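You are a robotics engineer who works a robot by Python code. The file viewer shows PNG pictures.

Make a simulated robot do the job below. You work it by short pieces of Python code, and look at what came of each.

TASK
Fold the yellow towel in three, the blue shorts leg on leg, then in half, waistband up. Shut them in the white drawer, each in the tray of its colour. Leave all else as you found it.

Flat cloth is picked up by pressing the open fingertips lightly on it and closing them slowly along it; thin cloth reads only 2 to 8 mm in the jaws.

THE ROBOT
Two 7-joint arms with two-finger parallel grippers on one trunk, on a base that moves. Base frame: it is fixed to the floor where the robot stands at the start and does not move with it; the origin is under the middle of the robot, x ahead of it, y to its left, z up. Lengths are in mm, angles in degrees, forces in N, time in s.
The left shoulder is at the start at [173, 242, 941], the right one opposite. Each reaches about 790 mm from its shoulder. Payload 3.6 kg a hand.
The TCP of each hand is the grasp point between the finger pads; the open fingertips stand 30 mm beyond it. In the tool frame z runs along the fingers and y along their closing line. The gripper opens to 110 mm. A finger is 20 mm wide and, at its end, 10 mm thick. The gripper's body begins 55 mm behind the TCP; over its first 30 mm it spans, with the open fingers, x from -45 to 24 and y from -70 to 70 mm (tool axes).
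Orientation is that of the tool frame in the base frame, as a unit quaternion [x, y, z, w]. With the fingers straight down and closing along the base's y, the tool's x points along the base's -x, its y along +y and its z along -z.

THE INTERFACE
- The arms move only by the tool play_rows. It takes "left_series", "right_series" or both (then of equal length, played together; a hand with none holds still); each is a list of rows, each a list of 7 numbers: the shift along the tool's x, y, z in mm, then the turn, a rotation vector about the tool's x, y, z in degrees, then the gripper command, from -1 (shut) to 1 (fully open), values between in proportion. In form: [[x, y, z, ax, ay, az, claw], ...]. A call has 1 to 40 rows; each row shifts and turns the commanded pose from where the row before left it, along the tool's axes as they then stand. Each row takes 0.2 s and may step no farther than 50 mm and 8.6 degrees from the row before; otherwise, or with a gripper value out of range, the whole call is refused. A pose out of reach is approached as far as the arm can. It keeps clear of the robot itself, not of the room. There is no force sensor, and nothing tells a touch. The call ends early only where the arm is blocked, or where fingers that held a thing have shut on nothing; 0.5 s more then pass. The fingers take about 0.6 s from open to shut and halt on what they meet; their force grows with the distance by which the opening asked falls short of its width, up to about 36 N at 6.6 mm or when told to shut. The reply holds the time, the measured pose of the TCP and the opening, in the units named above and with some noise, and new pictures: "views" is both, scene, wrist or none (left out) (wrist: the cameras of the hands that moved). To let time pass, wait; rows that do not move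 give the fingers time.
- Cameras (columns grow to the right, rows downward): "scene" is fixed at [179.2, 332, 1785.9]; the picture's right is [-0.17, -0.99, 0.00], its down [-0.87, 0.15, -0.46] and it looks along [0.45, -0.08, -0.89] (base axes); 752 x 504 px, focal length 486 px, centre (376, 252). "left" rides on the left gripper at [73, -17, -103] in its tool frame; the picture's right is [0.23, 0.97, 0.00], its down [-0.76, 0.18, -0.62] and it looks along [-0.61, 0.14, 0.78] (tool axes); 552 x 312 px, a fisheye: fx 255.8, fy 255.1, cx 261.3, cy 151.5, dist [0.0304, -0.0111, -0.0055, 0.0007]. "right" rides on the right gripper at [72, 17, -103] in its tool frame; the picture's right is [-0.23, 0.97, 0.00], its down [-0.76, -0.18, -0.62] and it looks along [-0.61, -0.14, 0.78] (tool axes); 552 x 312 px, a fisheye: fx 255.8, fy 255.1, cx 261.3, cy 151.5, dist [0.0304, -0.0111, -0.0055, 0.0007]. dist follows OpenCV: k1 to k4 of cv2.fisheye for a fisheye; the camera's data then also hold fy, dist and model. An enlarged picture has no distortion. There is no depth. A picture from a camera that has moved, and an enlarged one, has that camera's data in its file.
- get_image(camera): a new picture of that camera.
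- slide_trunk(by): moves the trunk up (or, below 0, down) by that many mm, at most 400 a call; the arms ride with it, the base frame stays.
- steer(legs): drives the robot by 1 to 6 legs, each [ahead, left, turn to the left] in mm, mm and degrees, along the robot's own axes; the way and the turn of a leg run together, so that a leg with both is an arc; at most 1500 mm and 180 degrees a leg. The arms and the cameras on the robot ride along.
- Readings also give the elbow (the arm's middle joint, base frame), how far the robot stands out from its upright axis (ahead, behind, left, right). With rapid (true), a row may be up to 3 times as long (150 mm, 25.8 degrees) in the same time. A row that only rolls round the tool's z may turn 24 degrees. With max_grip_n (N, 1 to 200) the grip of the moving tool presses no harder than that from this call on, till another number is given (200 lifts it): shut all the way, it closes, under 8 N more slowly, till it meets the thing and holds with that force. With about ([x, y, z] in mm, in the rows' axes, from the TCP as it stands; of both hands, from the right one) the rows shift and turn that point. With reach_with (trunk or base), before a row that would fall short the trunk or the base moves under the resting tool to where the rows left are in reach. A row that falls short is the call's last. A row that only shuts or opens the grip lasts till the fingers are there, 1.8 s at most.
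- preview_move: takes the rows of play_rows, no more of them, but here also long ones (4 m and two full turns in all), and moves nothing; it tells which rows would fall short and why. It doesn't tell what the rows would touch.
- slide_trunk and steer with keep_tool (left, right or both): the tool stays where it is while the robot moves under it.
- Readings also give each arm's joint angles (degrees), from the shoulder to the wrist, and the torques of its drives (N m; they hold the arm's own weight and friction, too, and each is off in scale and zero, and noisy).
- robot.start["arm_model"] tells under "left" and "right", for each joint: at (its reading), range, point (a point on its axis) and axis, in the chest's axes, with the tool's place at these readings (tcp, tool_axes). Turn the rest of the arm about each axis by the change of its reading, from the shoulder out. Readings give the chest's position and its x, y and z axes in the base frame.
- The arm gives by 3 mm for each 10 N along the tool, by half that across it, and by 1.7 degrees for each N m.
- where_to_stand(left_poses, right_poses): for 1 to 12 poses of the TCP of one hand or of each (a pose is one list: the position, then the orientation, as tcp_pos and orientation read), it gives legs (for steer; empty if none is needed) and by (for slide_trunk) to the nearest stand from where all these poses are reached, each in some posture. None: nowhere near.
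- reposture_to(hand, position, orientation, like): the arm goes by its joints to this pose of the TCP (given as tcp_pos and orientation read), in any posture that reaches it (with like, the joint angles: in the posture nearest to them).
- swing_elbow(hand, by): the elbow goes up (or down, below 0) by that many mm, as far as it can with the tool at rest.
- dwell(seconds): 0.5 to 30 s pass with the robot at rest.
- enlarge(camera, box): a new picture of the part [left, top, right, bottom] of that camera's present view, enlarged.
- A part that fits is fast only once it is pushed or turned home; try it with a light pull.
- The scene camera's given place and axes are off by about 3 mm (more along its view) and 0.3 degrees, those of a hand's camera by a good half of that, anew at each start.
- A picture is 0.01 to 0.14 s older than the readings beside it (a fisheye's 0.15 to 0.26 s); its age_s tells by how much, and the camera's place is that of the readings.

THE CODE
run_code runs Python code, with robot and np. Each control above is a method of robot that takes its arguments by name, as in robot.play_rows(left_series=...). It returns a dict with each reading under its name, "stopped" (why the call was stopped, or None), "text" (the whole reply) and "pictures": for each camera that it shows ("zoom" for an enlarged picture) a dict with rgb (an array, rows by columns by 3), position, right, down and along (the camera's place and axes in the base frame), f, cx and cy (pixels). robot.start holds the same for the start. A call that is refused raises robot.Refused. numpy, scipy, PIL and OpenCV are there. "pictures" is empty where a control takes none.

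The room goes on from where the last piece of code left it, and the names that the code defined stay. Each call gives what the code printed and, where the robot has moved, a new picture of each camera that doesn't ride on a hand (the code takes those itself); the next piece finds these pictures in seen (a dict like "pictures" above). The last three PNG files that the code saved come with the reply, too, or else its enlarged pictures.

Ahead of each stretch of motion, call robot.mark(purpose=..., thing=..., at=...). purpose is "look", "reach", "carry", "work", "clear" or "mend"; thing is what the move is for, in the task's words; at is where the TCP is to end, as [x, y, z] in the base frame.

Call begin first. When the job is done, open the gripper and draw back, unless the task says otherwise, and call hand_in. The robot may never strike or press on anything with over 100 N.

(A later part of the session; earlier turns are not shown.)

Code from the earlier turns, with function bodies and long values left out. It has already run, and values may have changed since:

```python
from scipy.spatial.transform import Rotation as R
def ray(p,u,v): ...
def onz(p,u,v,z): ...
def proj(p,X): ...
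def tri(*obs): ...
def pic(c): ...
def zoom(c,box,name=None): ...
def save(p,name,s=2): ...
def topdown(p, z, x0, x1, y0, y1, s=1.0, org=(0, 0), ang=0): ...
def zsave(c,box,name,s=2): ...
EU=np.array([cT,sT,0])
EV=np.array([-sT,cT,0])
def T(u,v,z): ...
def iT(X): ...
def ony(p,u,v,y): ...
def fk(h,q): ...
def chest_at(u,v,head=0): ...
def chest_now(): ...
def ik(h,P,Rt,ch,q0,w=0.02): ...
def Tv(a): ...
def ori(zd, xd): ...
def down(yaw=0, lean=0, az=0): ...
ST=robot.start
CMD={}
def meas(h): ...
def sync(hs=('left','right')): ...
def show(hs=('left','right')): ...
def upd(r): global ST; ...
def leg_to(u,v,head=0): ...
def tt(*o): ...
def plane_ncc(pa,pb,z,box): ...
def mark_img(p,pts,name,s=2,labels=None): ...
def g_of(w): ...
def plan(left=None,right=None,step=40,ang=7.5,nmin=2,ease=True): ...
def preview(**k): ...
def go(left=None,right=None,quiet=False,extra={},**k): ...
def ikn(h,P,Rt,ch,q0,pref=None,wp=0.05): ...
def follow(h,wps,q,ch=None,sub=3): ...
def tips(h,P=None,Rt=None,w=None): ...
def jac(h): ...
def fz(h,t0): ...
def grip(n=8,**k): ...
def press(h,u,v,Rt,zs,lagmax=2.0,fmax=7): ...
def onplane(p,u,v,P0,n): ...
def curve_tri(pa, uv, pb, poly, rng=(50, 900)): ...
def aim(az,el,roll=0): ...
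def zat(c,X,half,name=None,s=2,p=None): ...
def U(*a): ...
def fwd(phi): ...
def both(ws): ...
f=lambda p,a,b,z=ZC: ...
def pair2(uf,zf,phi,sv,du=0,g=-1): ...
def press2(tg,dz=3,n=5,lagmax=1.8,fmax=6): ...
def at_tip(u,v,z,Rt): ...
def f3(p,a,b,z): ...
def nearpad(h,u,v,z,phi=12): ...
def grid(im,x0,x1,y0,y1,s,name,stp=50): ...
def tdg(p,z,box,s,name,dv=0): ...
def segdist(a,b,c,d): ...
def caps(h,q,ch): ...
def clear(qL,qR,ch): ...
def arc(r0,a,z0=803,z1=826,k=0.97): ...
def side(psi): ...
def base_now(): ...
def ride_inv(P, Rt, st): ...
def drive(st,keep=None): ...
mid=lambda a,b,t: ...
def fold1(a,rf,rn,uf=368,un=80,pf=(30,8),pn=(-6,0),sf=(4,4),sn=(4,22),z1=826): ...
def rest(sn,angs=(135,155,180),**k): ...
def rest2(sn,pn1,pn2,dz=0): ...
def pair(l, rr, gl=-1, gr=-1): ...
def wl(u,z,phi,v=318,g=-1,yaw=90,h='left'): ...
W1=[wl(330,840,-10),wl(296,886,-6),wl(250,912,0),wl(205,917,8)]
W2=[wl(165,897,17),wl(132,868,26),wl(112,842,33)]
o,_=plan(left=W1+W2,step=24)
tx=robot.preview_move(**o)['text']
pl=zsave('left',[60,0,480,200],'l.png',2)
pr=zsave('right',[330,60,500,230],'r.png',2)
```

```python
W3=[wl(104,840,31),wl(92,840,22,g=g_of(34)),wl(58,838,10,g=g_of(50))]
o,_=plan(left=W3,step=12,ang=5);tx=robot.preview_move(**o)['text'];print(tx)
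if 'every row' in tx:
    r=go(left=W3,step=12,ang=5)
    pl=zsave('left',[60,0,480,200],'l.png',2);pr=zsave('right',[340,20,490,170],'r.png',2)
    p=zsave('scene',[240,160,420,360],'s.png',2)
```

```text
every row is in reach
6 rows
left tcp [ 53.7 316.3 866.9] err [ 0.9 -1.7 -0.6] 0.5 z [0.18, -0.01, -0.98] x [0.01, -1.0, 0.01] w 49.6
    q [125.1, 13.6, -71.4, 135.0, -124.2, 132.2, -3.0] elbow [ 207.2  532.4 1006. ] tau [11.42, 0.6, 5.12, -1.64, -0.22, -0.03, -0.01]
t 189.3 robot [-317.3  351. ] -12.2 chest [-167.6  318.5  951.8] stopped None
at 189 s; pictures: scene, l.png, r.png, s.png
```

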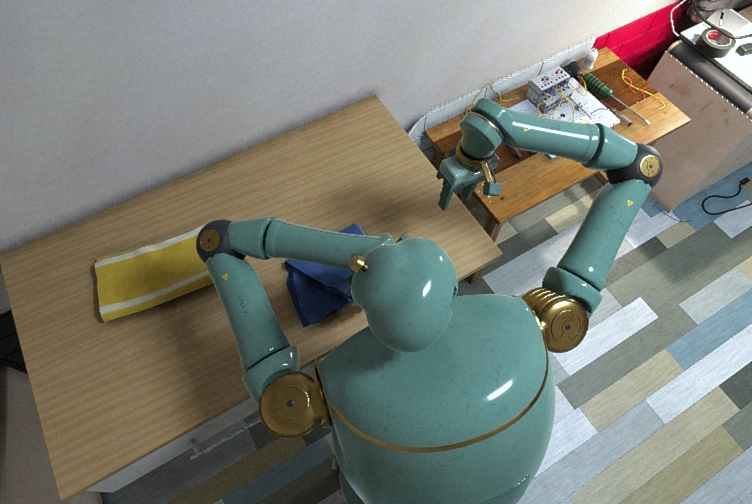

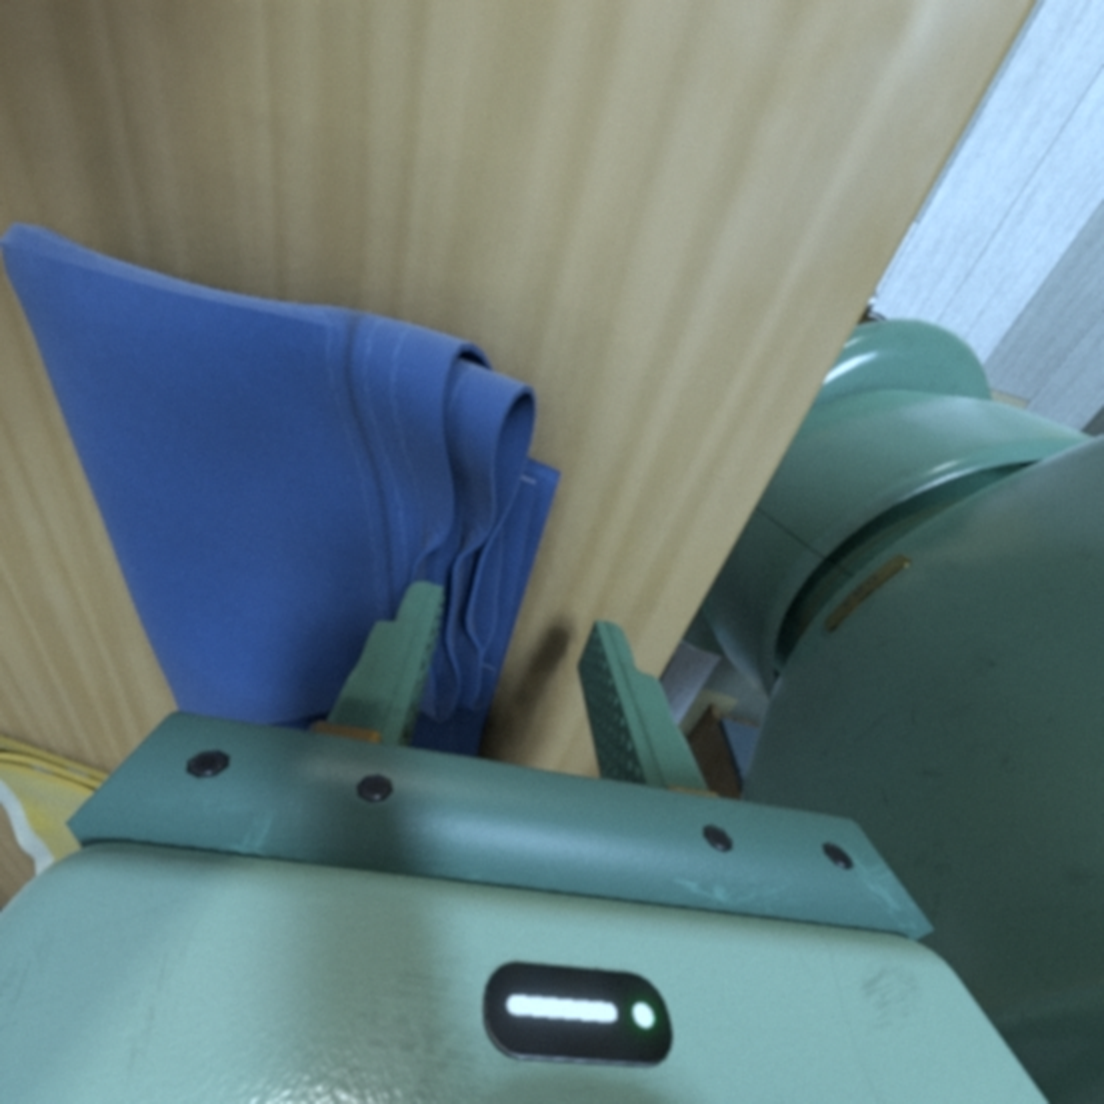

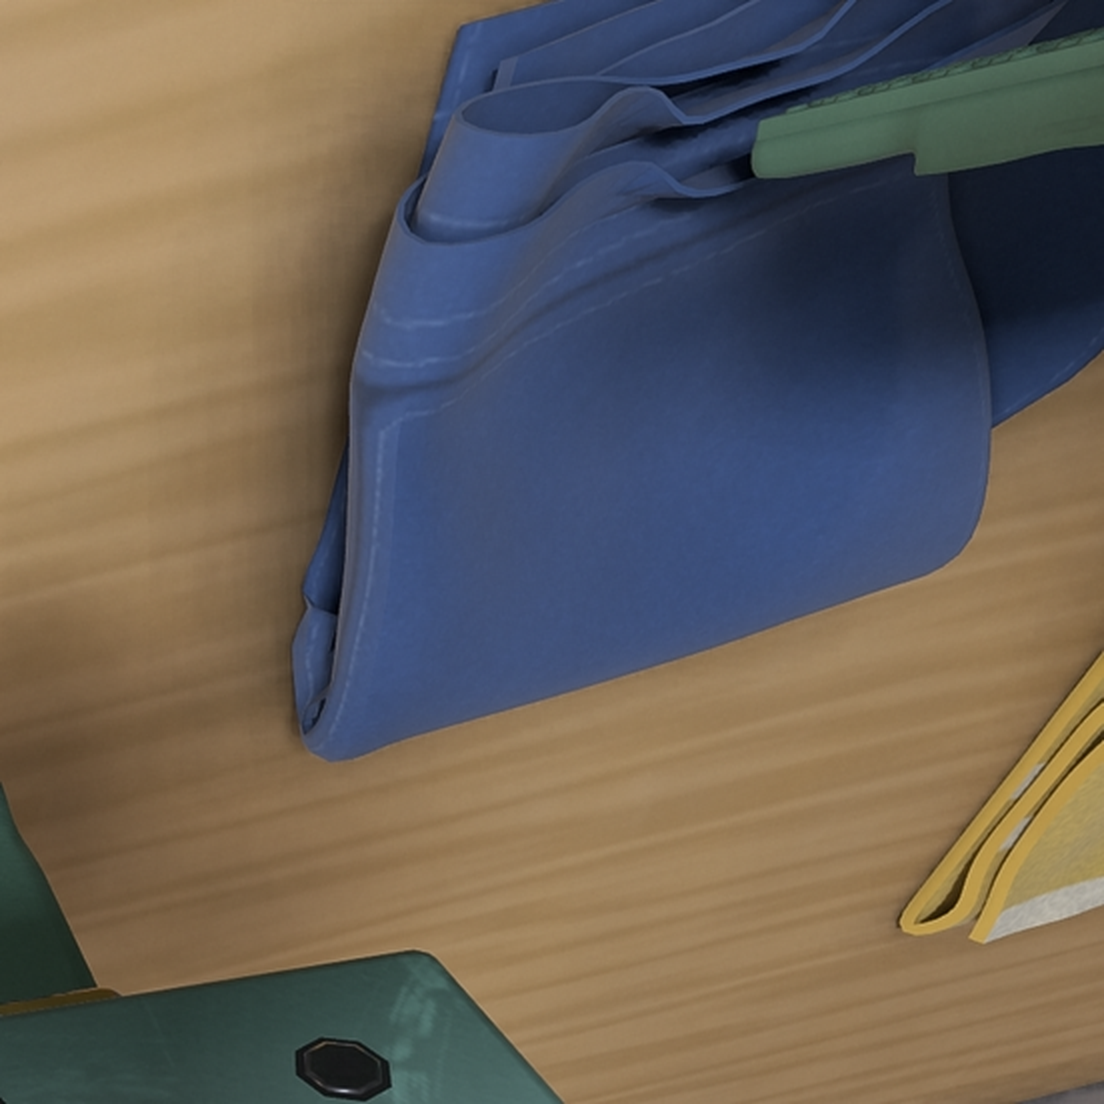

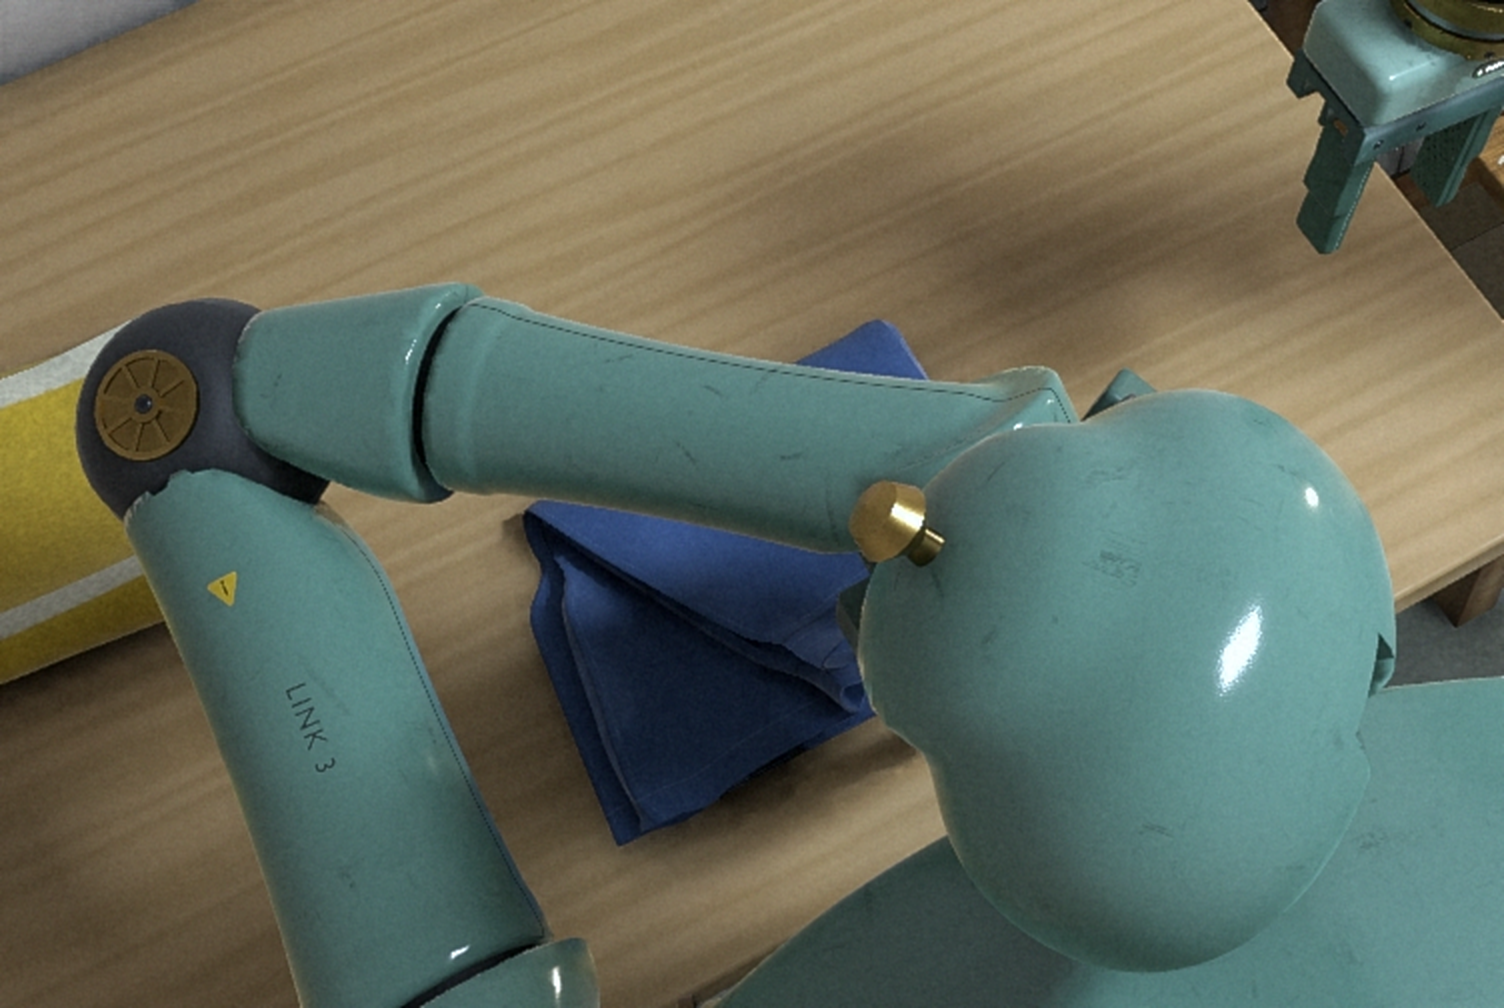

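```python
am=robot.start['arm_model']
for h in ('left','right'):
    js=am[h]['joints'] if 'joints' in am[h] else am[h]
    try: print(h,[j['range'] for j in js])
    except Exception as e: print(am[h])
qL=np.array(ST['left_joint angles'])
for st in ((-350,130,65),(-330,120,80)):
    ch=chest_at(*st);print(st)
    def hp(u,phi=70,yw=0,v=680,z=715):
        Rt=R.from_euler('z',yw,degrees=True)*fwd(phi)*down(90);return (T(u,v,z),Rt)
    for yw in (0,20):
        print('yaw',yw)
        follow('left',[(T(-220,520,880),R.from_euler('z',70,degrees=True)*fwd(10)*down(90)),hp(-150,50,40,620,790),hp(-100,70,yw),hp(-48,70,yw),hp(-230,70,yw),hp(-420,70,yw)],qL,ch)
```

```text
{'at': [60.32, 146.2, -33.42, 127.78, 161.23, -90.37, 25.17], 'range': [[-66.0, 170.0], [-23.0, 147.0], [-147.0, 147.0], [2.0, 144.0], [-164.0, 164.0], [-164.0, 164.0], [-172.0, 172.0]], 'point': [[19.3, 173.5, 0.1], [19.2, 241.5, 0.1], [-48.4, 293.6, 38.6], [-186.3, 428.4, 145.1], [-100.6, 451.3, 183.4], [91.2, 455.4, 222.9], [115.2, 455.2, 173.4]], 'axis': [[0.0001, -1.0, -0.0002], [0.4946, -0.0001, 0.8691], [0.7223, -0.5562, -0.4111], [0.1311, 0.6937, -0.7082], [-0.9792, -0.021, -0.2018], [-0.5541, -0.7799, 0.2912], [-0.436, 0.0045, 0.8999]], 'slides': [False, False, False, False, False, False, False], 'tcp': [174.0, 454.6, 52.0], 'tool_axes': [[-0.8999, 0.0043, -0.436], [0.0058, 1.0, -0.0021], [0.436, -0.0045, -0.8999]]}
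{'at': [140.0, 10.53, -88.58, 94.56, -103.65, 115.35, -132.92], 'range': [[-66.0, 170.0], [-23.0, 147.0], [-147.0, 147.0], [2.0, 144.0], [-164.0, 164.0], [-164.0, 164.0], [-172.0, 172.0]], 'point': [[19.3, -173.8, 0.0], [19.3, -241.9, 0.0], [78.4, -259.0, 70.6], [219.2, -270.3, 239.7], [242.1, -181.7, 270.8], [251.5, 13.1, 289.5], [275.1, 12.8, 239.8]], 'axis': [[0.0001, -1.0, -0.0002], [0.7665, 0.0002, -0.6422], [0.6314, -0.1828, 0.7536], [-0.7692, -0.0246, 0.6386], [0.0478, 0.9943, 0.0958], [-0.3552, 0.59, -0.7251], [0.4284, -0.0049, -0.9036]], 'slides': [False, False, False, False, False, False, False], 'tcp': [332.9, 12.1, 117.8], 'tool_axes': [[-0.9036, 0.0044, -0.4284], [0.006, 1.0, -0.0025], [0.4284, -0.0049, -0.9036]]}
(-350, 130, 65)
yaw 0
left [-220.  520.  880.] [ 134.   19.  -78.  128. -115.  120.  -15.] 0.0 elbow [-448.  679. 1042.]
left [-150.  620.  790.] [ 151.   14. -129.  136. -163.   69.   13.] 0.2 elbow [-440.  646. 1107.]
left [-100.  680.  715.] [  84.   39.  -81.  108. -128.   19.  -88.] 0.0 elbow [-566.  664.  810.]
left [-48. 680. 715.] [  80.   29.  -74.   99. -128.   26.  -96.] 0.0 elbow [-515.  657.  782.]
left [-230.  680.  715.] [  71.   62.  -70.  121.  -91.   18. -127.] 0.0 elbow [-686.  614.  828.]
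left [-420.  680.  715.] [   1.   48.   21.  123.  -90.   72. -171.] 13.5 elbow [-743.  433.  746.]
yaw 20
left [-220.  520.  880.] [ 134.   19.  -78.  128. -115.  120.  -15.] 0.0 elbow [-448.  679. 1042.]
left [-150.  620.  790.] [ 151.   14. -129.  136. -163.   69.   13.] 0.2 elbow [-440.  646. 1107.]
left [-100.  680.  715.] [  43.   16.  -34.  115. -163.   56. -109.] 15.7 elbow [-515.  522.  658.]
left [-48. 680. 715.] [  51.   12.  -40.  105. -163.   52. -105.] 24.8 elbow [-478.  546.  672.]
left [-230.  680.  715.] [  27.   33.  -20.  131. -151.   54. -111.] 0.0 elbow [-634.  488.  675.]
left [-420.  680.  715.] [ -15.   49.   25.  133.  -92.   42. -151.] 0.0 elbow [-768.  393.  776.]
(-330, 120, 80)
yaw 0
left [-220.  520.  880.] [ 134.    5.  -80.  115. -116.  115.  -27.] 0.0 elbow [-489.  619. 1047.]
left [-150.  620.  790.] [ 131.    9. -109.  121. -159.   71.  -15.] 0.0 elbow [-510.  631. 1017.]
left [-100.  680.  715.] [  85.   17.  -79.   89. -100.   27. -124.] 0.0 elbow [-557.  603.  790.]
left [-48. 680. 715.] [  90.    8.  -85.   79.  -94.   21. -123.] 0.0 elbow [-506.  611.  809.]
left [-230.  680.  715.] [  81.   39.  -76.  106.  -85.   28. -140.] 0.0 elbow [-677.  575.  801.]
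left [-420.  680.  715.] [  38.   49.  -18.  111.  -90.   70. -171.] 3.8 elbow [-756.  441.  740.]
yaw 20
left [-220.  520.  880.] [ 134.    5.  -80.  115. -116.  115.  -27.] 0.0 elbow [-489.  619. 1047.]
left [-150.  620.  790.] [ 131.    9. -109.  121. -159.   71.  -15.] 0.0 elbow [-510.  631. 1017.]
left [-100.  680.  715.] [  69.   12.  -65.  100. -163.   43.  -83.] 0.0 elbow [-544.  555.  723.]
left [-48. 680. 715.] [  65.    0.  -60.   90. -163.   45.  -94.] 2.6 elbow [-484.  534.  711.]
left [-230.  680.  715.] [  55.   30.  -50.  117. -148.   46. -102.] 0.0 elbow [-653.  504.  705.]
left [-420.  680.  715.] [  38.   65.  -34.  124.  -88.   27. -139.] 0.0 elbow [-806.  431.  805.]
at 189 s; pictures: none, as the robot has not moved
```

```python
for st in ((-350,130,65),(-390,130,70),(-330,120,80)):
    ch=chest_at(*st);print(st)
    for ph in (45,):
        follow('left',[(T(-220,520,880),R.from_euler('z',70,degrees=True)*fwd(10)*down(90)),hp(-150,35,30,630,830),hp(-100,ph,0,z=770),hp(-46,ph,0,z=722),hp(-230,ph,0,z=722),hp(-330,ph,0,z=722),hp(-420,ph,0,z=722)],qL,ch)
pl=zsave('left',[330,100,552,312],'l.png',2)
pr=zsave('right',[330,0,552,120],'r.png',2)
```

```text
(-350, 130, 65)
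left [-220.  520.  880.] [ 134.   19.  -78.  128. -115.  120.  -15.] 0.0 elbow [-448.  679. 1042.]
left [-150.  630.  830.] [ 131.   31.  -96.  127. -134.   80.  -45.] 0.0 elbow [-508.  692. 1012.]
left [-100.  680.  770.] [ 114.   34.  -95.  108. -116.   48.  -88.] 0.0 elbow [-522.  699.  930.]
left [-46. 680. 722.] [ 108.   24.  -96.   97. -119.   44.  -87.] 0.0 elbow [-466.  696.  900.]
left [-230.  680.  722.] [ 103.   58.  -93.  124. -116.   44.  -99.] 0.0 elbow [-650.  660.  900.]
left [-330.  680.  722.] [  95.   78.  -86.  130. -101.   43. -121.] 0.0 elbow [-735.  594.  910.]
left [-420.  680.  722.] [  88.   94.  -82.  129.  -79.   43. -150.] 0.0 elbow [-783.  525.  942.]
(-390, 130, 70)
left [-220.  520.  880.] [ 135.    7.  -81.  115. -117.  117.  -20.] 0.0 elbow [-470.  652. 1047.]
left [-150.  630.  830.] [ 131.   16.  -97.  113. -130.   76.  -46.] 0.0 elbow [-515.  672. 1019.]
left [-100.  680.  770.] [ 114.   18.  -95.   94. -111.   47.  -92.] 0.0 elbow [-522.  683.  931.]
left [-46. 680. 722.] [ 108.    7.  -96.   80. -111.   43.  -96.] 0.0 elbow [-466.  668.  899.]
left [-230.  680.  722.] [ 107.   41.  -96.  114. -117.   44.  -95.] 0.0 elbow [-650.  671.  900.]
left [-330.  680.  722.] [ 102.   60.  -91.  124. -108.   45. -111.] 0.0 elbow [-745.  624.  897.]
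left [-420.  680.  722.] [  94.   77.  -84.  127.  -93.   46. -133.] 0.0 elbow [-813.  560.  909.]
(-330, 120, 80)
left [-220.  520.  880.] [ 134.    5.  -80.  115. -116.  115.  -27.] 0.0 elbow [-489.  619. 1047.]
left [-150.  630.  830.] [ 129.   12.  -95.  111. -127.   73.  -54.] 0.0 elbow [-527.  634. 1011.]
left [-100.  680.  770.] [ 112.   11.  -92.   89. -104.   49. -106.] 0.0 elbow [-521.  641.  920.]
left [-46. 680. 722.] [ 106.    0.  -94.   75. -104.   46. -109.] 0.0 elbow [-463.  628.  890.]
left [-230.  680.  722.] [ 106.   34.  -94.  107. -105.   45. -111.] 0.0 elbow [-645.  621.  894.]
left [-330.  680.  722.] [ 102.   52.  -90.  116.  -98.   48. -127.] 0.0 elbow [-731.  574.  891.]
left [-420.  680.  722.] [  95.   67.  -82.  118.  -88.   54. -146.] 0.0 elbow [-790.  516.  893.]
at 189 s; pictures: l.png, r.png
```

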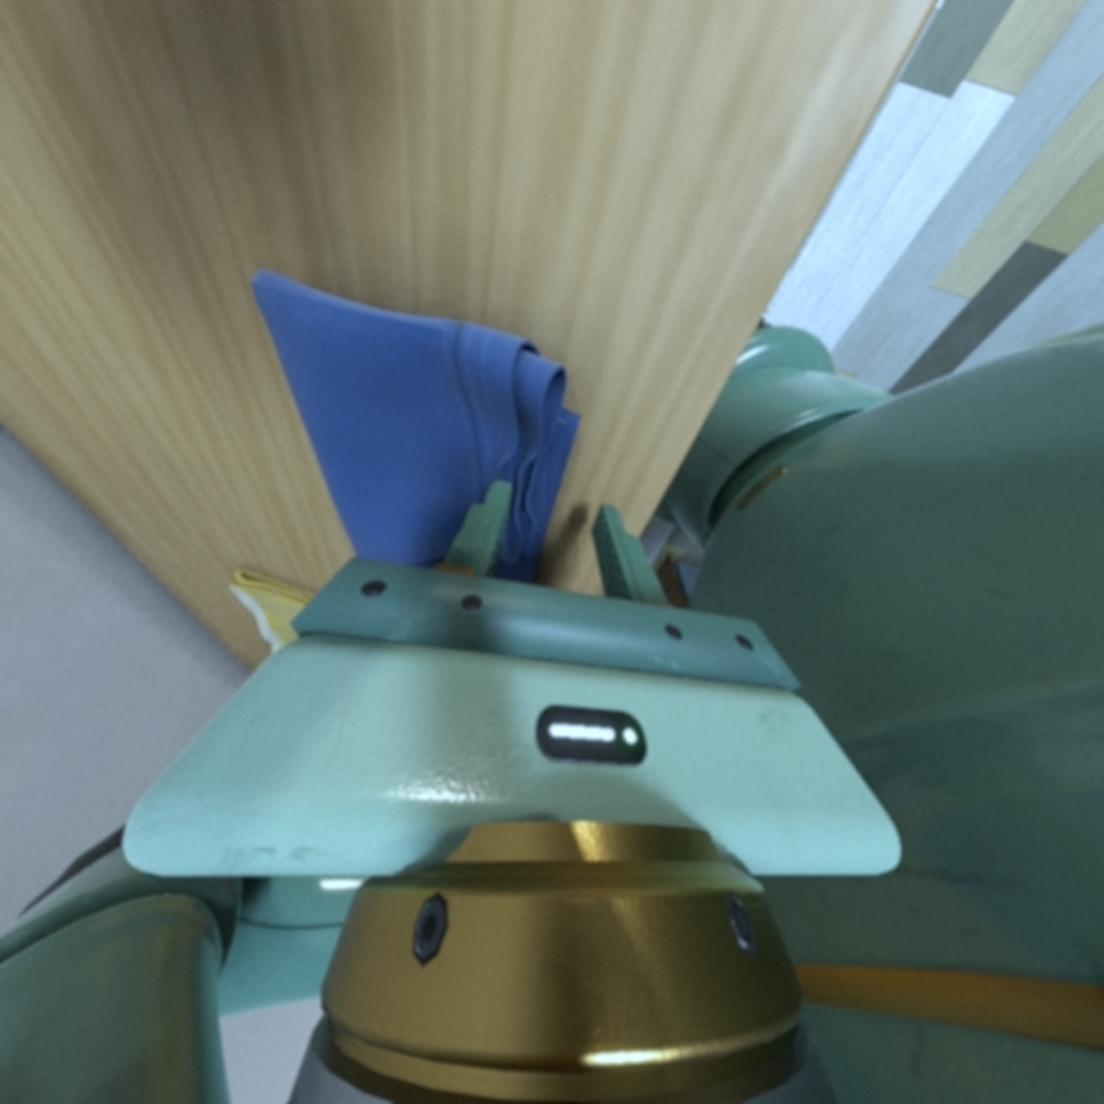

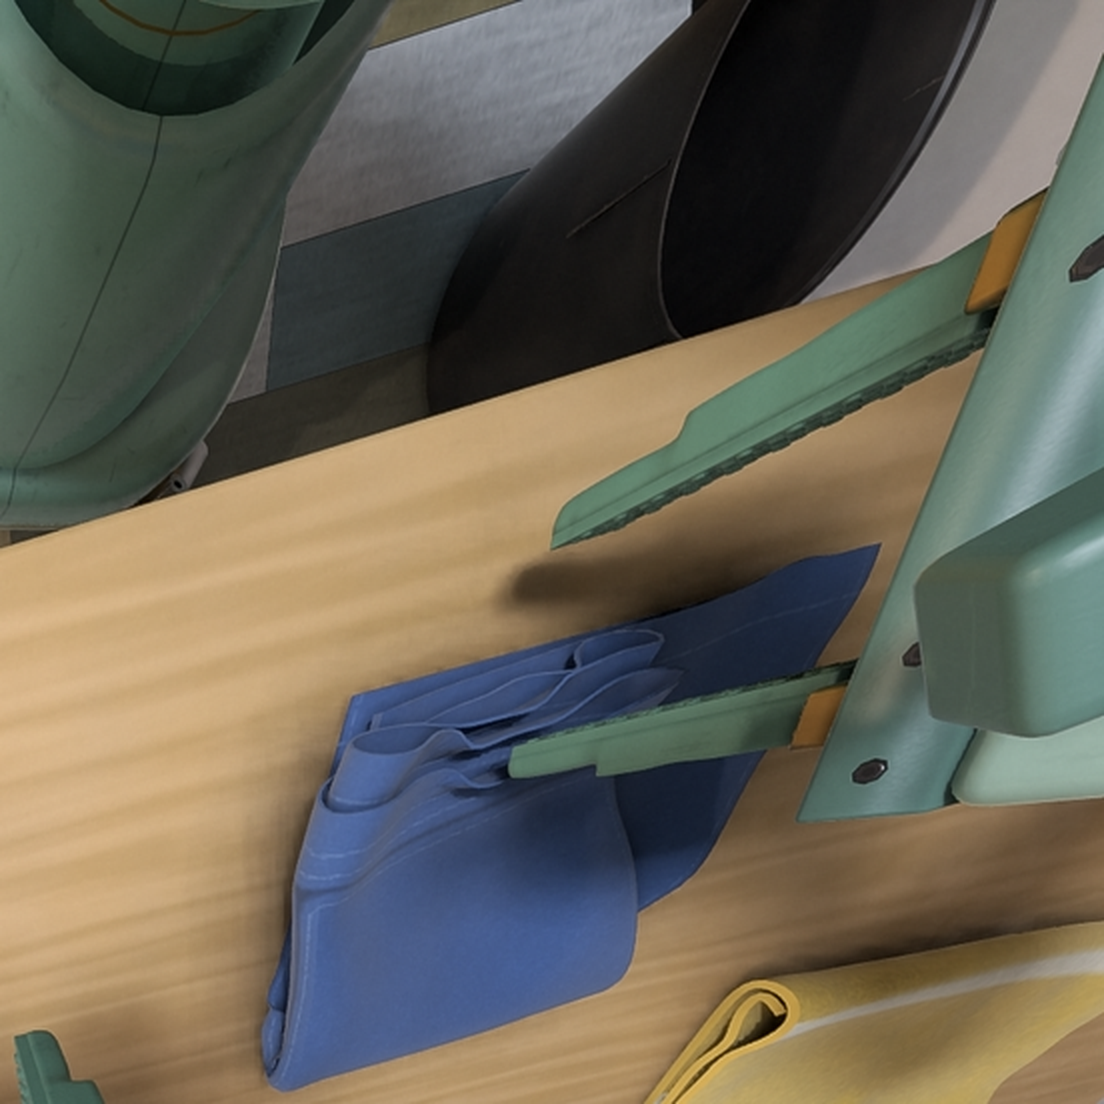

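```python
S1=(-370,125,72)
Rt=R.from_euler('z',60,degrees=True)*fwd(15)*down(90)
P0,R0=ride_inv(T(-190,590,915),Rt,S1);print(iT(P0),R0.apply([0,0,1]))
Wl=[(CMD['left'][0]+Tv([0,0,35]),CMD['left'][1],g_of(48)),(P0,R0,g_of(36))]
o,_=plan(left=Wl);tx=robot.preview_move(**o)['text'];print(tx,leg_to(*S1))
if 'every row' in tx:
    robot.mark(purpose="clear",thing="blue shorts",at=[float(x) for x in P0])
    go(left=Wl)
    robot.mark(purpose="reach",thing="white drawer",at=[float(x) for x in T(-190,590,915)])
    drive(S1);sync()
    pl=zsave('left',[60,0,480,200],'l.png',2);pr=zsave('right',[60,0,480,200],'r.png',2)
    p=zsave('scene',[60,160,420,500],'s.png',2)
```

```text
[163.5 218.9 915. ] [ 0.3 -0.  -1. ]
every row is in reach [-173.54820457867476, -185.95703381587043, 84.2]
7 rows
left tcp [164.3 218.  915.2] err [ 0.8 -0.9  0.2] 0.4 z [0.24, -0.1, -0.97] x [-0.4, -0.91, -0.0] w 36.6
    q [134.6, 9.8, -79.5, 105.0, -123.7, 119.3, -45.7] elbow [ 193.4  513.2 1049. ] tau [13.41, 1.96, 6.72, -1.5, -0.48, -0.31, 0.03]
t 191.1 robot [-317.3  351.1] -12.1 chest [-166.7  317.9  949.9] stopped None
left tcp [-187.1  592.5  914.7] err [ 2.   3.3 -0.3] 0.5 z [0.13, 0.23, -0.96] x [0.87, -0.5, 0.0] w 36.6
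    q [134.5, 9.9, -79.5, 105.2, -123.8, 119.1, -45.4] elbow [-478.2  651.6 1049.2] tau [14.6, 0.74, 6.44, -1.85, -0.29, -0.11, -0.04]
right tcp [-45.2 522.9 949.3] err [ 1.4  2.5 -0.7] 0.4 z [-0.14, 0.01, -0.99] x [-0.1, -0.99, 0.01] w 49.6
    q [152.1, 49.7, -95.5, 115.6, -91.6, 114.5, -161.8] elbow [ 178.   319.2 1072.9] tau [12.77, -1.1, 6.08, -2.32, 0.29, 0.25, 0.01]
t 195.1 robot [-370.8  124.8] 71.9 chest [-321.1  273.4  949.9] stopped None
at 195 s; pictures: scene, l.png, r.png, s.png
```

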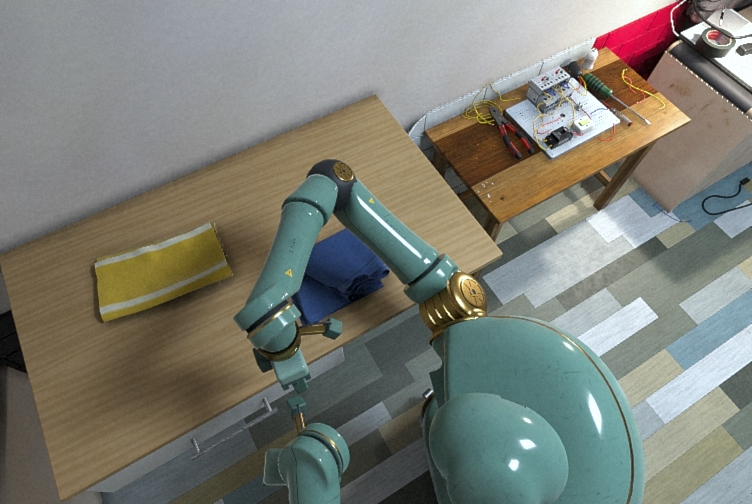

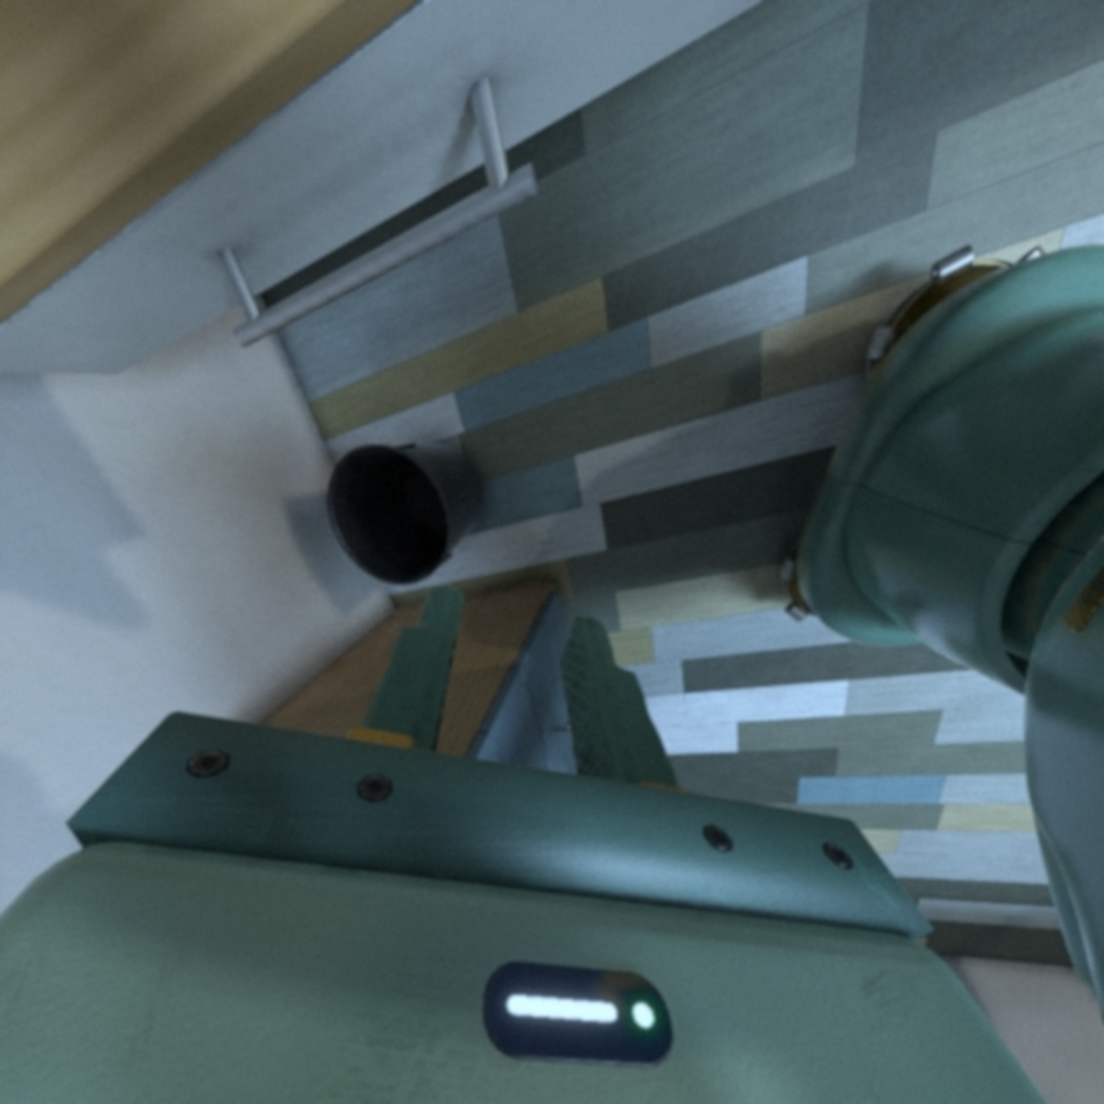

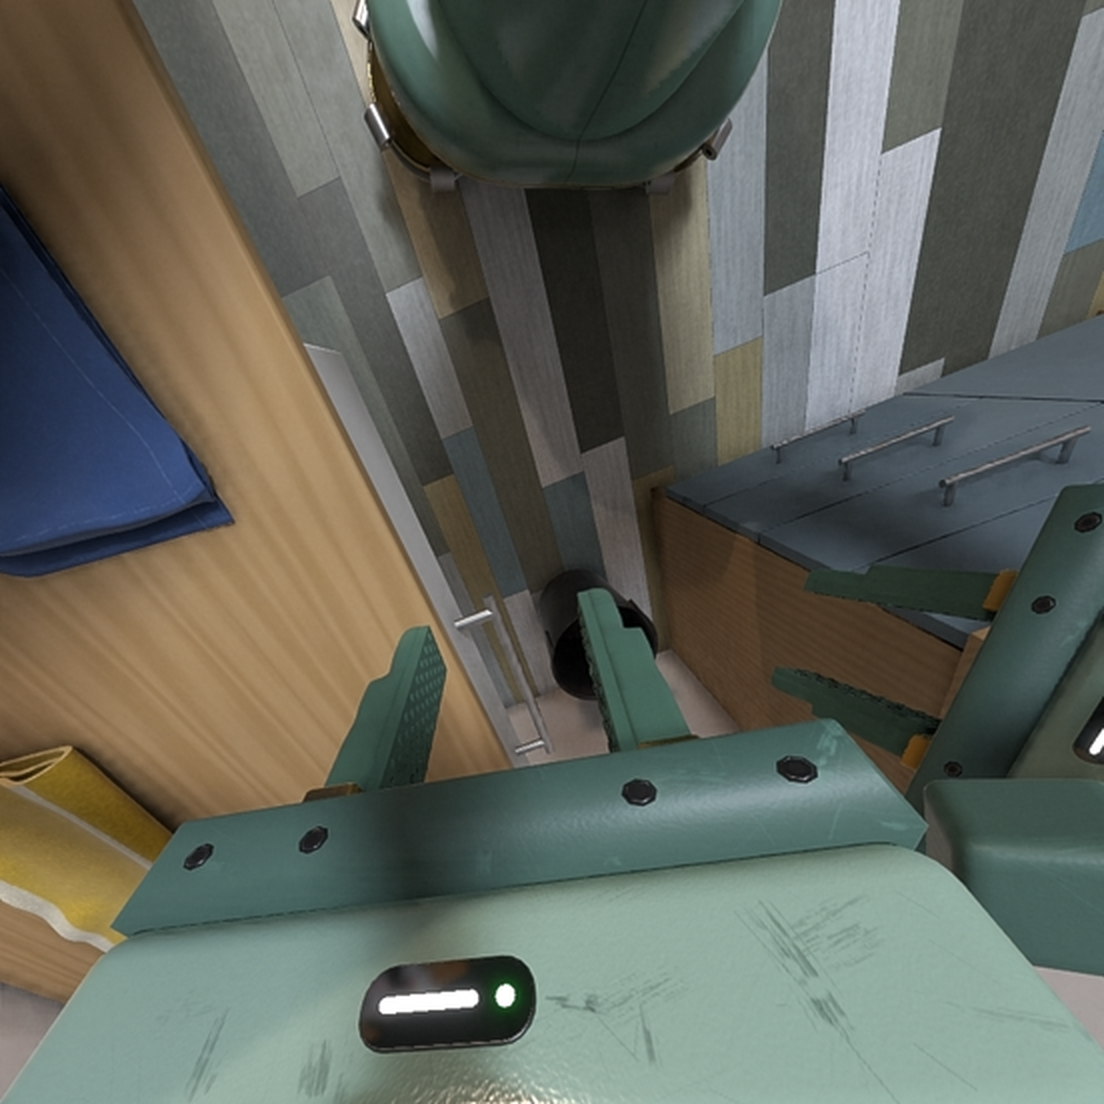

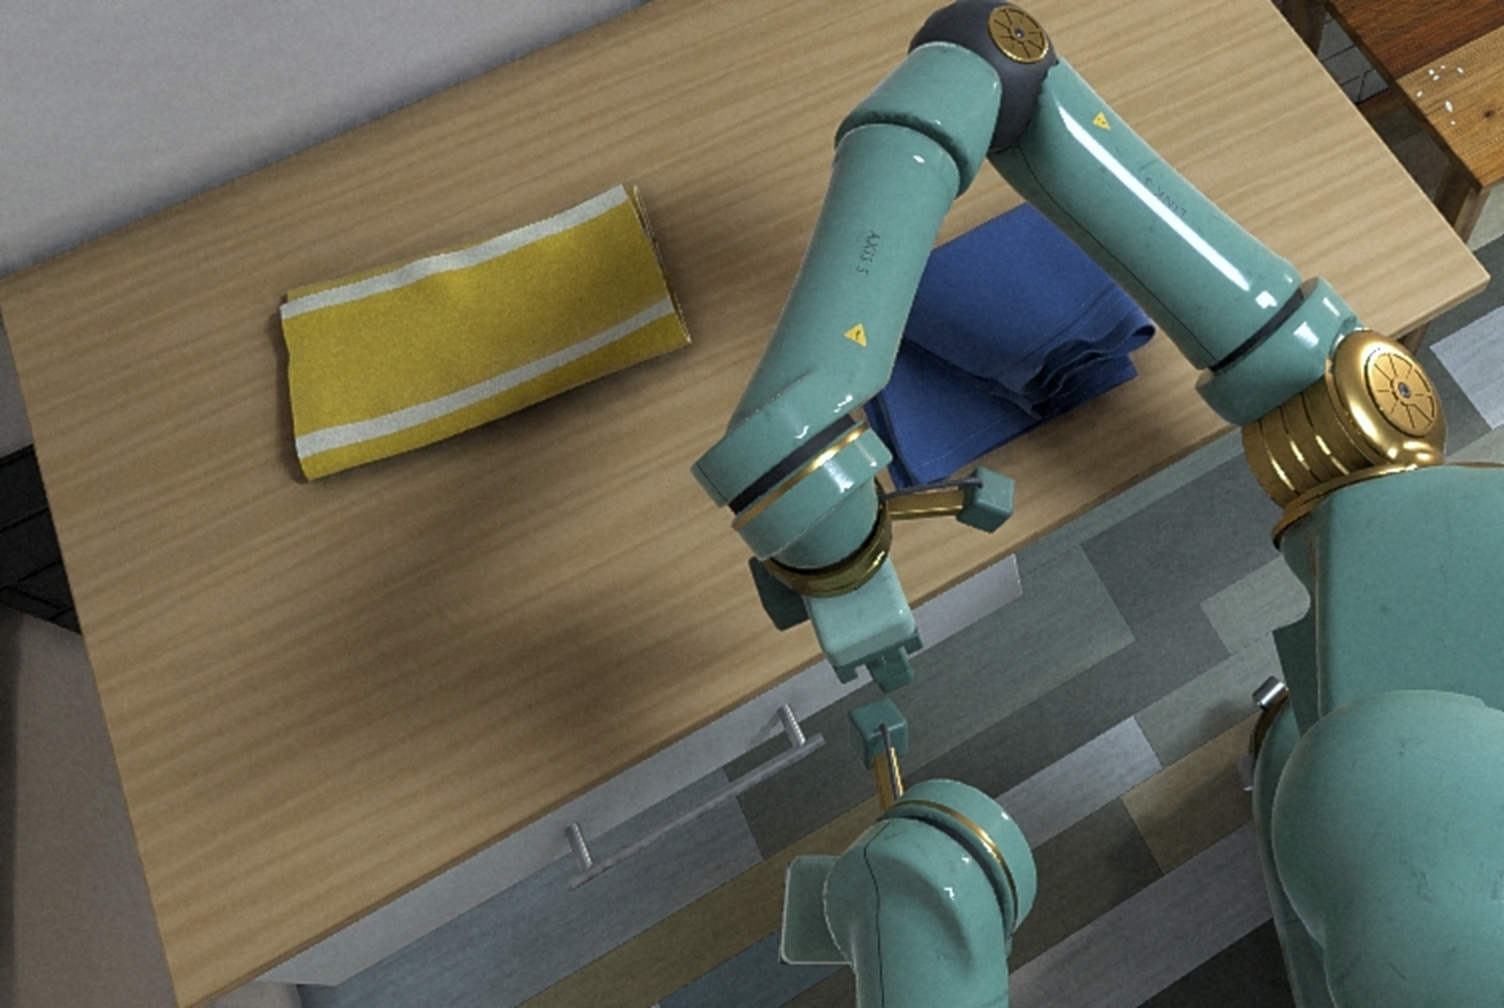

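```python
def t2(a,pa,b,pb):
    return tt(a,(pa[0]/2,pa[1]/2),b,(pb[0]/2,pb[1]/2))
```

```text
at 195 s; pictures: none, as the robot has not moved
```

```python
def t2(a,pa,b,pb): return tt((a,pa[0]/2,pa[1]/2),(b,pb[0]/2,pb[1]/2))
for nm,a,b,c in (('near junction',(500,194),(493,614),(800,747)),('far junction',(256,327),(547,744),(588,872)),('near end',(533,178),(489,599),(821,737)),('far end',(238,338),(549,752),(570,886)),('near foot',(483,85),(458,623),(786,709)),('far foot',(226,252),(518,750),(572,827))):
    print(nm,t2(pl,a,pr,b),t2(pl,a,p,c))
print('cab floor corner',f(pr,655,492,0),f(pl,555,578,0))
print('cab top?',iT(onplane(pr,968/2,636/2,T(0,810,0),EV)),iT(onplane(pr,968/2,636/2,T(-440,810,0),EU)))
pl2=zsave('left',[150,150,400,312],'l.png',2)
pr2=zsave('right',[330,60,552,260],'r.png',2)
```

```text
near junction (array([-33.7, 604.8, 730.4]), [0.1, 0.1]) (array([-24.1, 616.5, 688.8]), [5.5, 5.5])
far junction (array([-33.8, 759.7, 731.5]), [0.6, 0.6]) (array([-29.4, 780. , 705.3]), [4.7, 4.7])
near end (array([-36.2, 588.3, 737. ]), [0.6, 0.6]) (array([-31.4, 596.8, 710.5]), [6.2, 6.2])
far end (array([-31.5, 781.6, 722. ]), [1.4, 1.4]) (array([-32.2, 792.6, 710.4]), [5.4, 5.4])
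near foot (array([ -4.2, 600.9, 733.7]), [1.5, 1.5]) (array([ -8.7, 606.9, 739. ]), [6.7, 6.7])
far foot (array([ -3.8, 754. , 733.9]), [2.3, 2.3]) (array([  4.6, 777.8, 706.5]), [5.6, 5.6])
cab floor corner [-443.2  810.1] [-425.8  801.7]
cab top? [-460.7  810.   733. ] [-440.   791.7  749.5]
at 195 s; pictures: l.png, r.png
```

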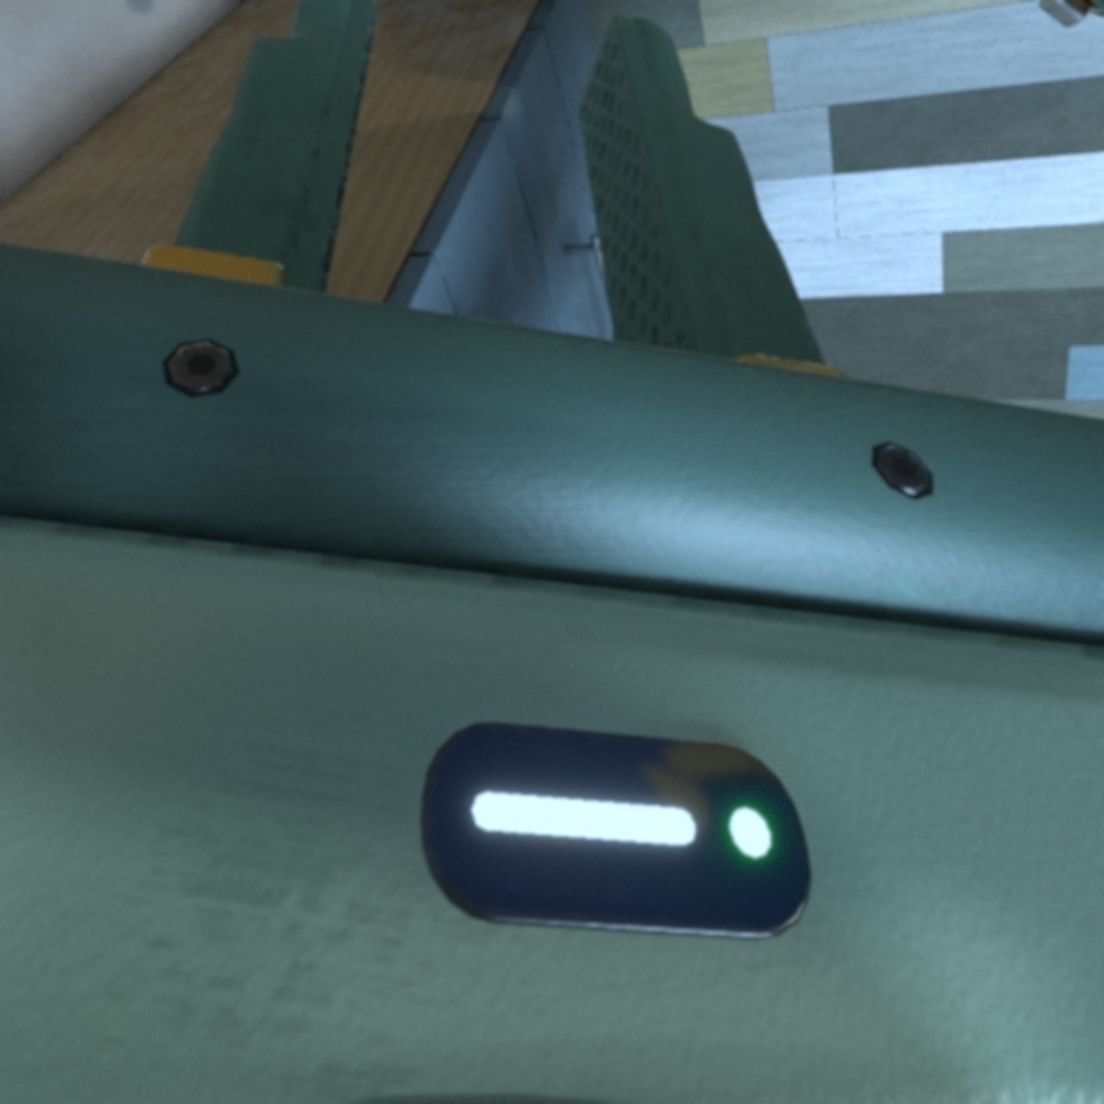

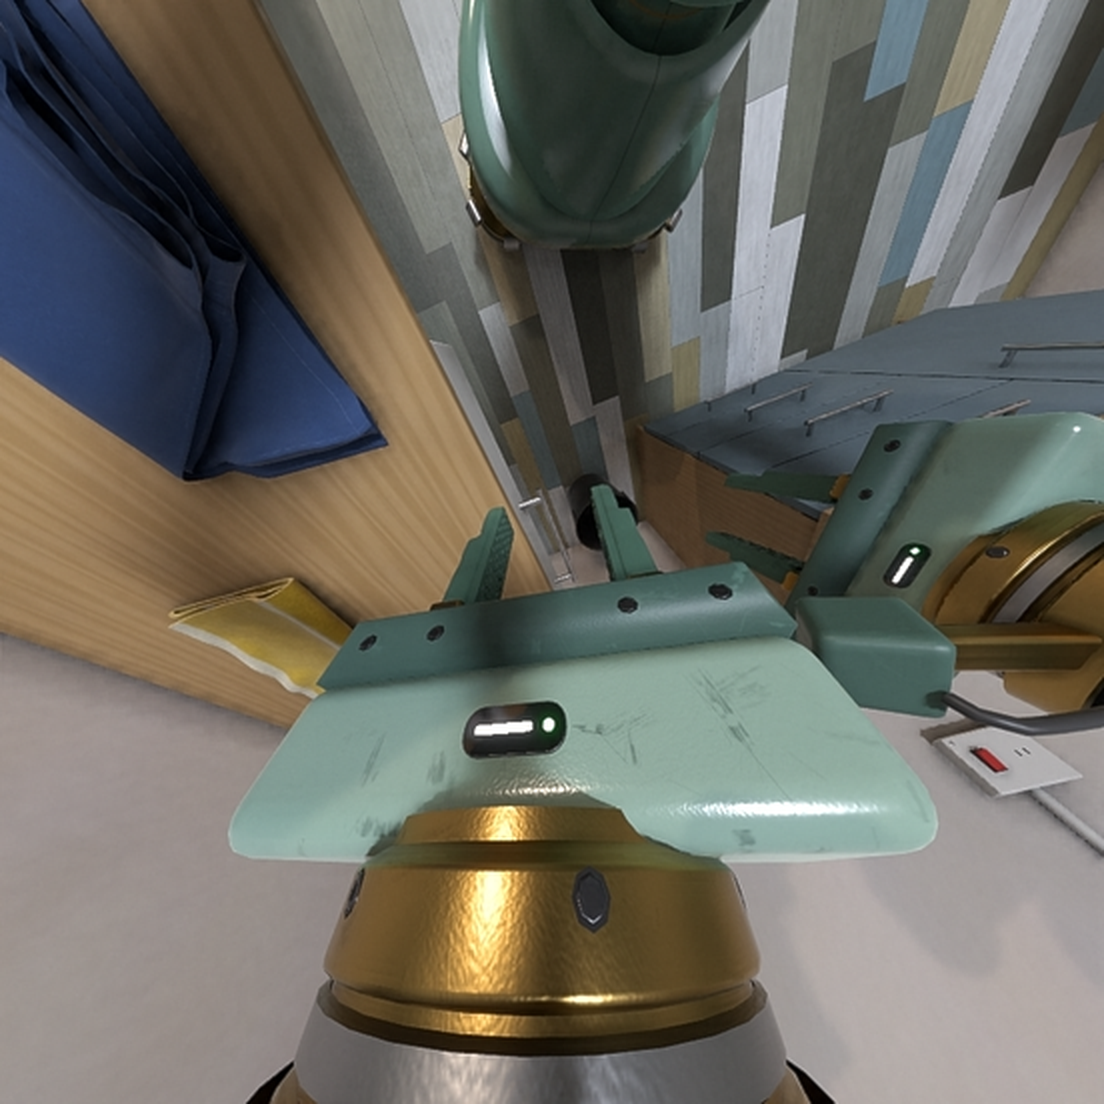

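```python
RH=fwd(45)*down(90)
Rm=R.from_euler('z',30,degrees=True)*fwd(32)*down(90)
Wl=[(T(-170,645,860),Rm,g_of(36)),(T(-95,680,783),RH,g_of(36))]
o,ps_=plan(left=Wl);q=np.array(ST['left_joint angles']);qR=np.array(ST['right_joint angles']);ch=chest_now()
cl=[]
for P,Rt,g in ps_['left']:
    q,e,el=ikn('left',P,Rt,ch,q);cl.append(round(clear(q,qR,ch)))
print(cl)
tx=robot.preview_move(**o)['text'];print(tx)
pl0=pl
if 'every row' in tx and min(cl)>10:
    robot.mark(purpose="reach",thing="white drawer",at=[float(x) for x in T(-46,680,735)])
    go(left=Wl)
    pl=zsave('left',[110,0,430,200],'l.png',2);pr=zsave('right',[200,60,400,200],'r.png',2)
```

```text
[-6, 9, 25, 43, 62, 81, 98, 111, 117, 121]
every row is in reach
at 195 s; pictures: scene
```

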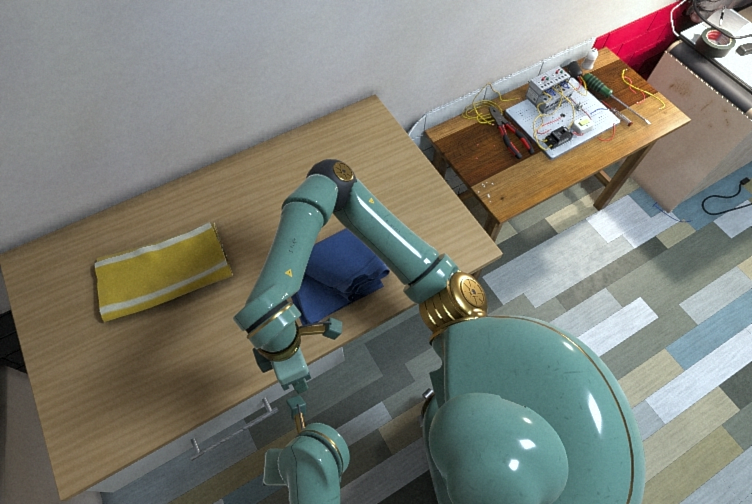

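```python
robot.mark(purpose="reach",thing="white drawer",at=[float(x) for x in T(-46,680,735)])
go(left=Wl)
pl=zsave('left',[110,0,430,200],'l.png',2);pr=zsave('right',[200,60,400,200],'r.png',2)
```

```text
10 rows
left tcp [-95.5 679.7 783.1] err [-0.5 -0.3  0.1] 0.2 z [0.71, -0.0, -0.7] x [0.0, -1.0, 0.0] w 36.6
    q [104.0, 18.1, -80.1, 95.9, -120.5, 61.1, -101.0] elbow [-518.5  672.1  885.9] tau [17.28, -0.65, 7.6, 0.91, -0.1, -0.66, 0.04]
t 197.9 robot [-370.9  125. ] 71.9 chest [-321.4  273.4  950. ] stopped None
at 198 s; pictures: scene, l.png, r.png
```

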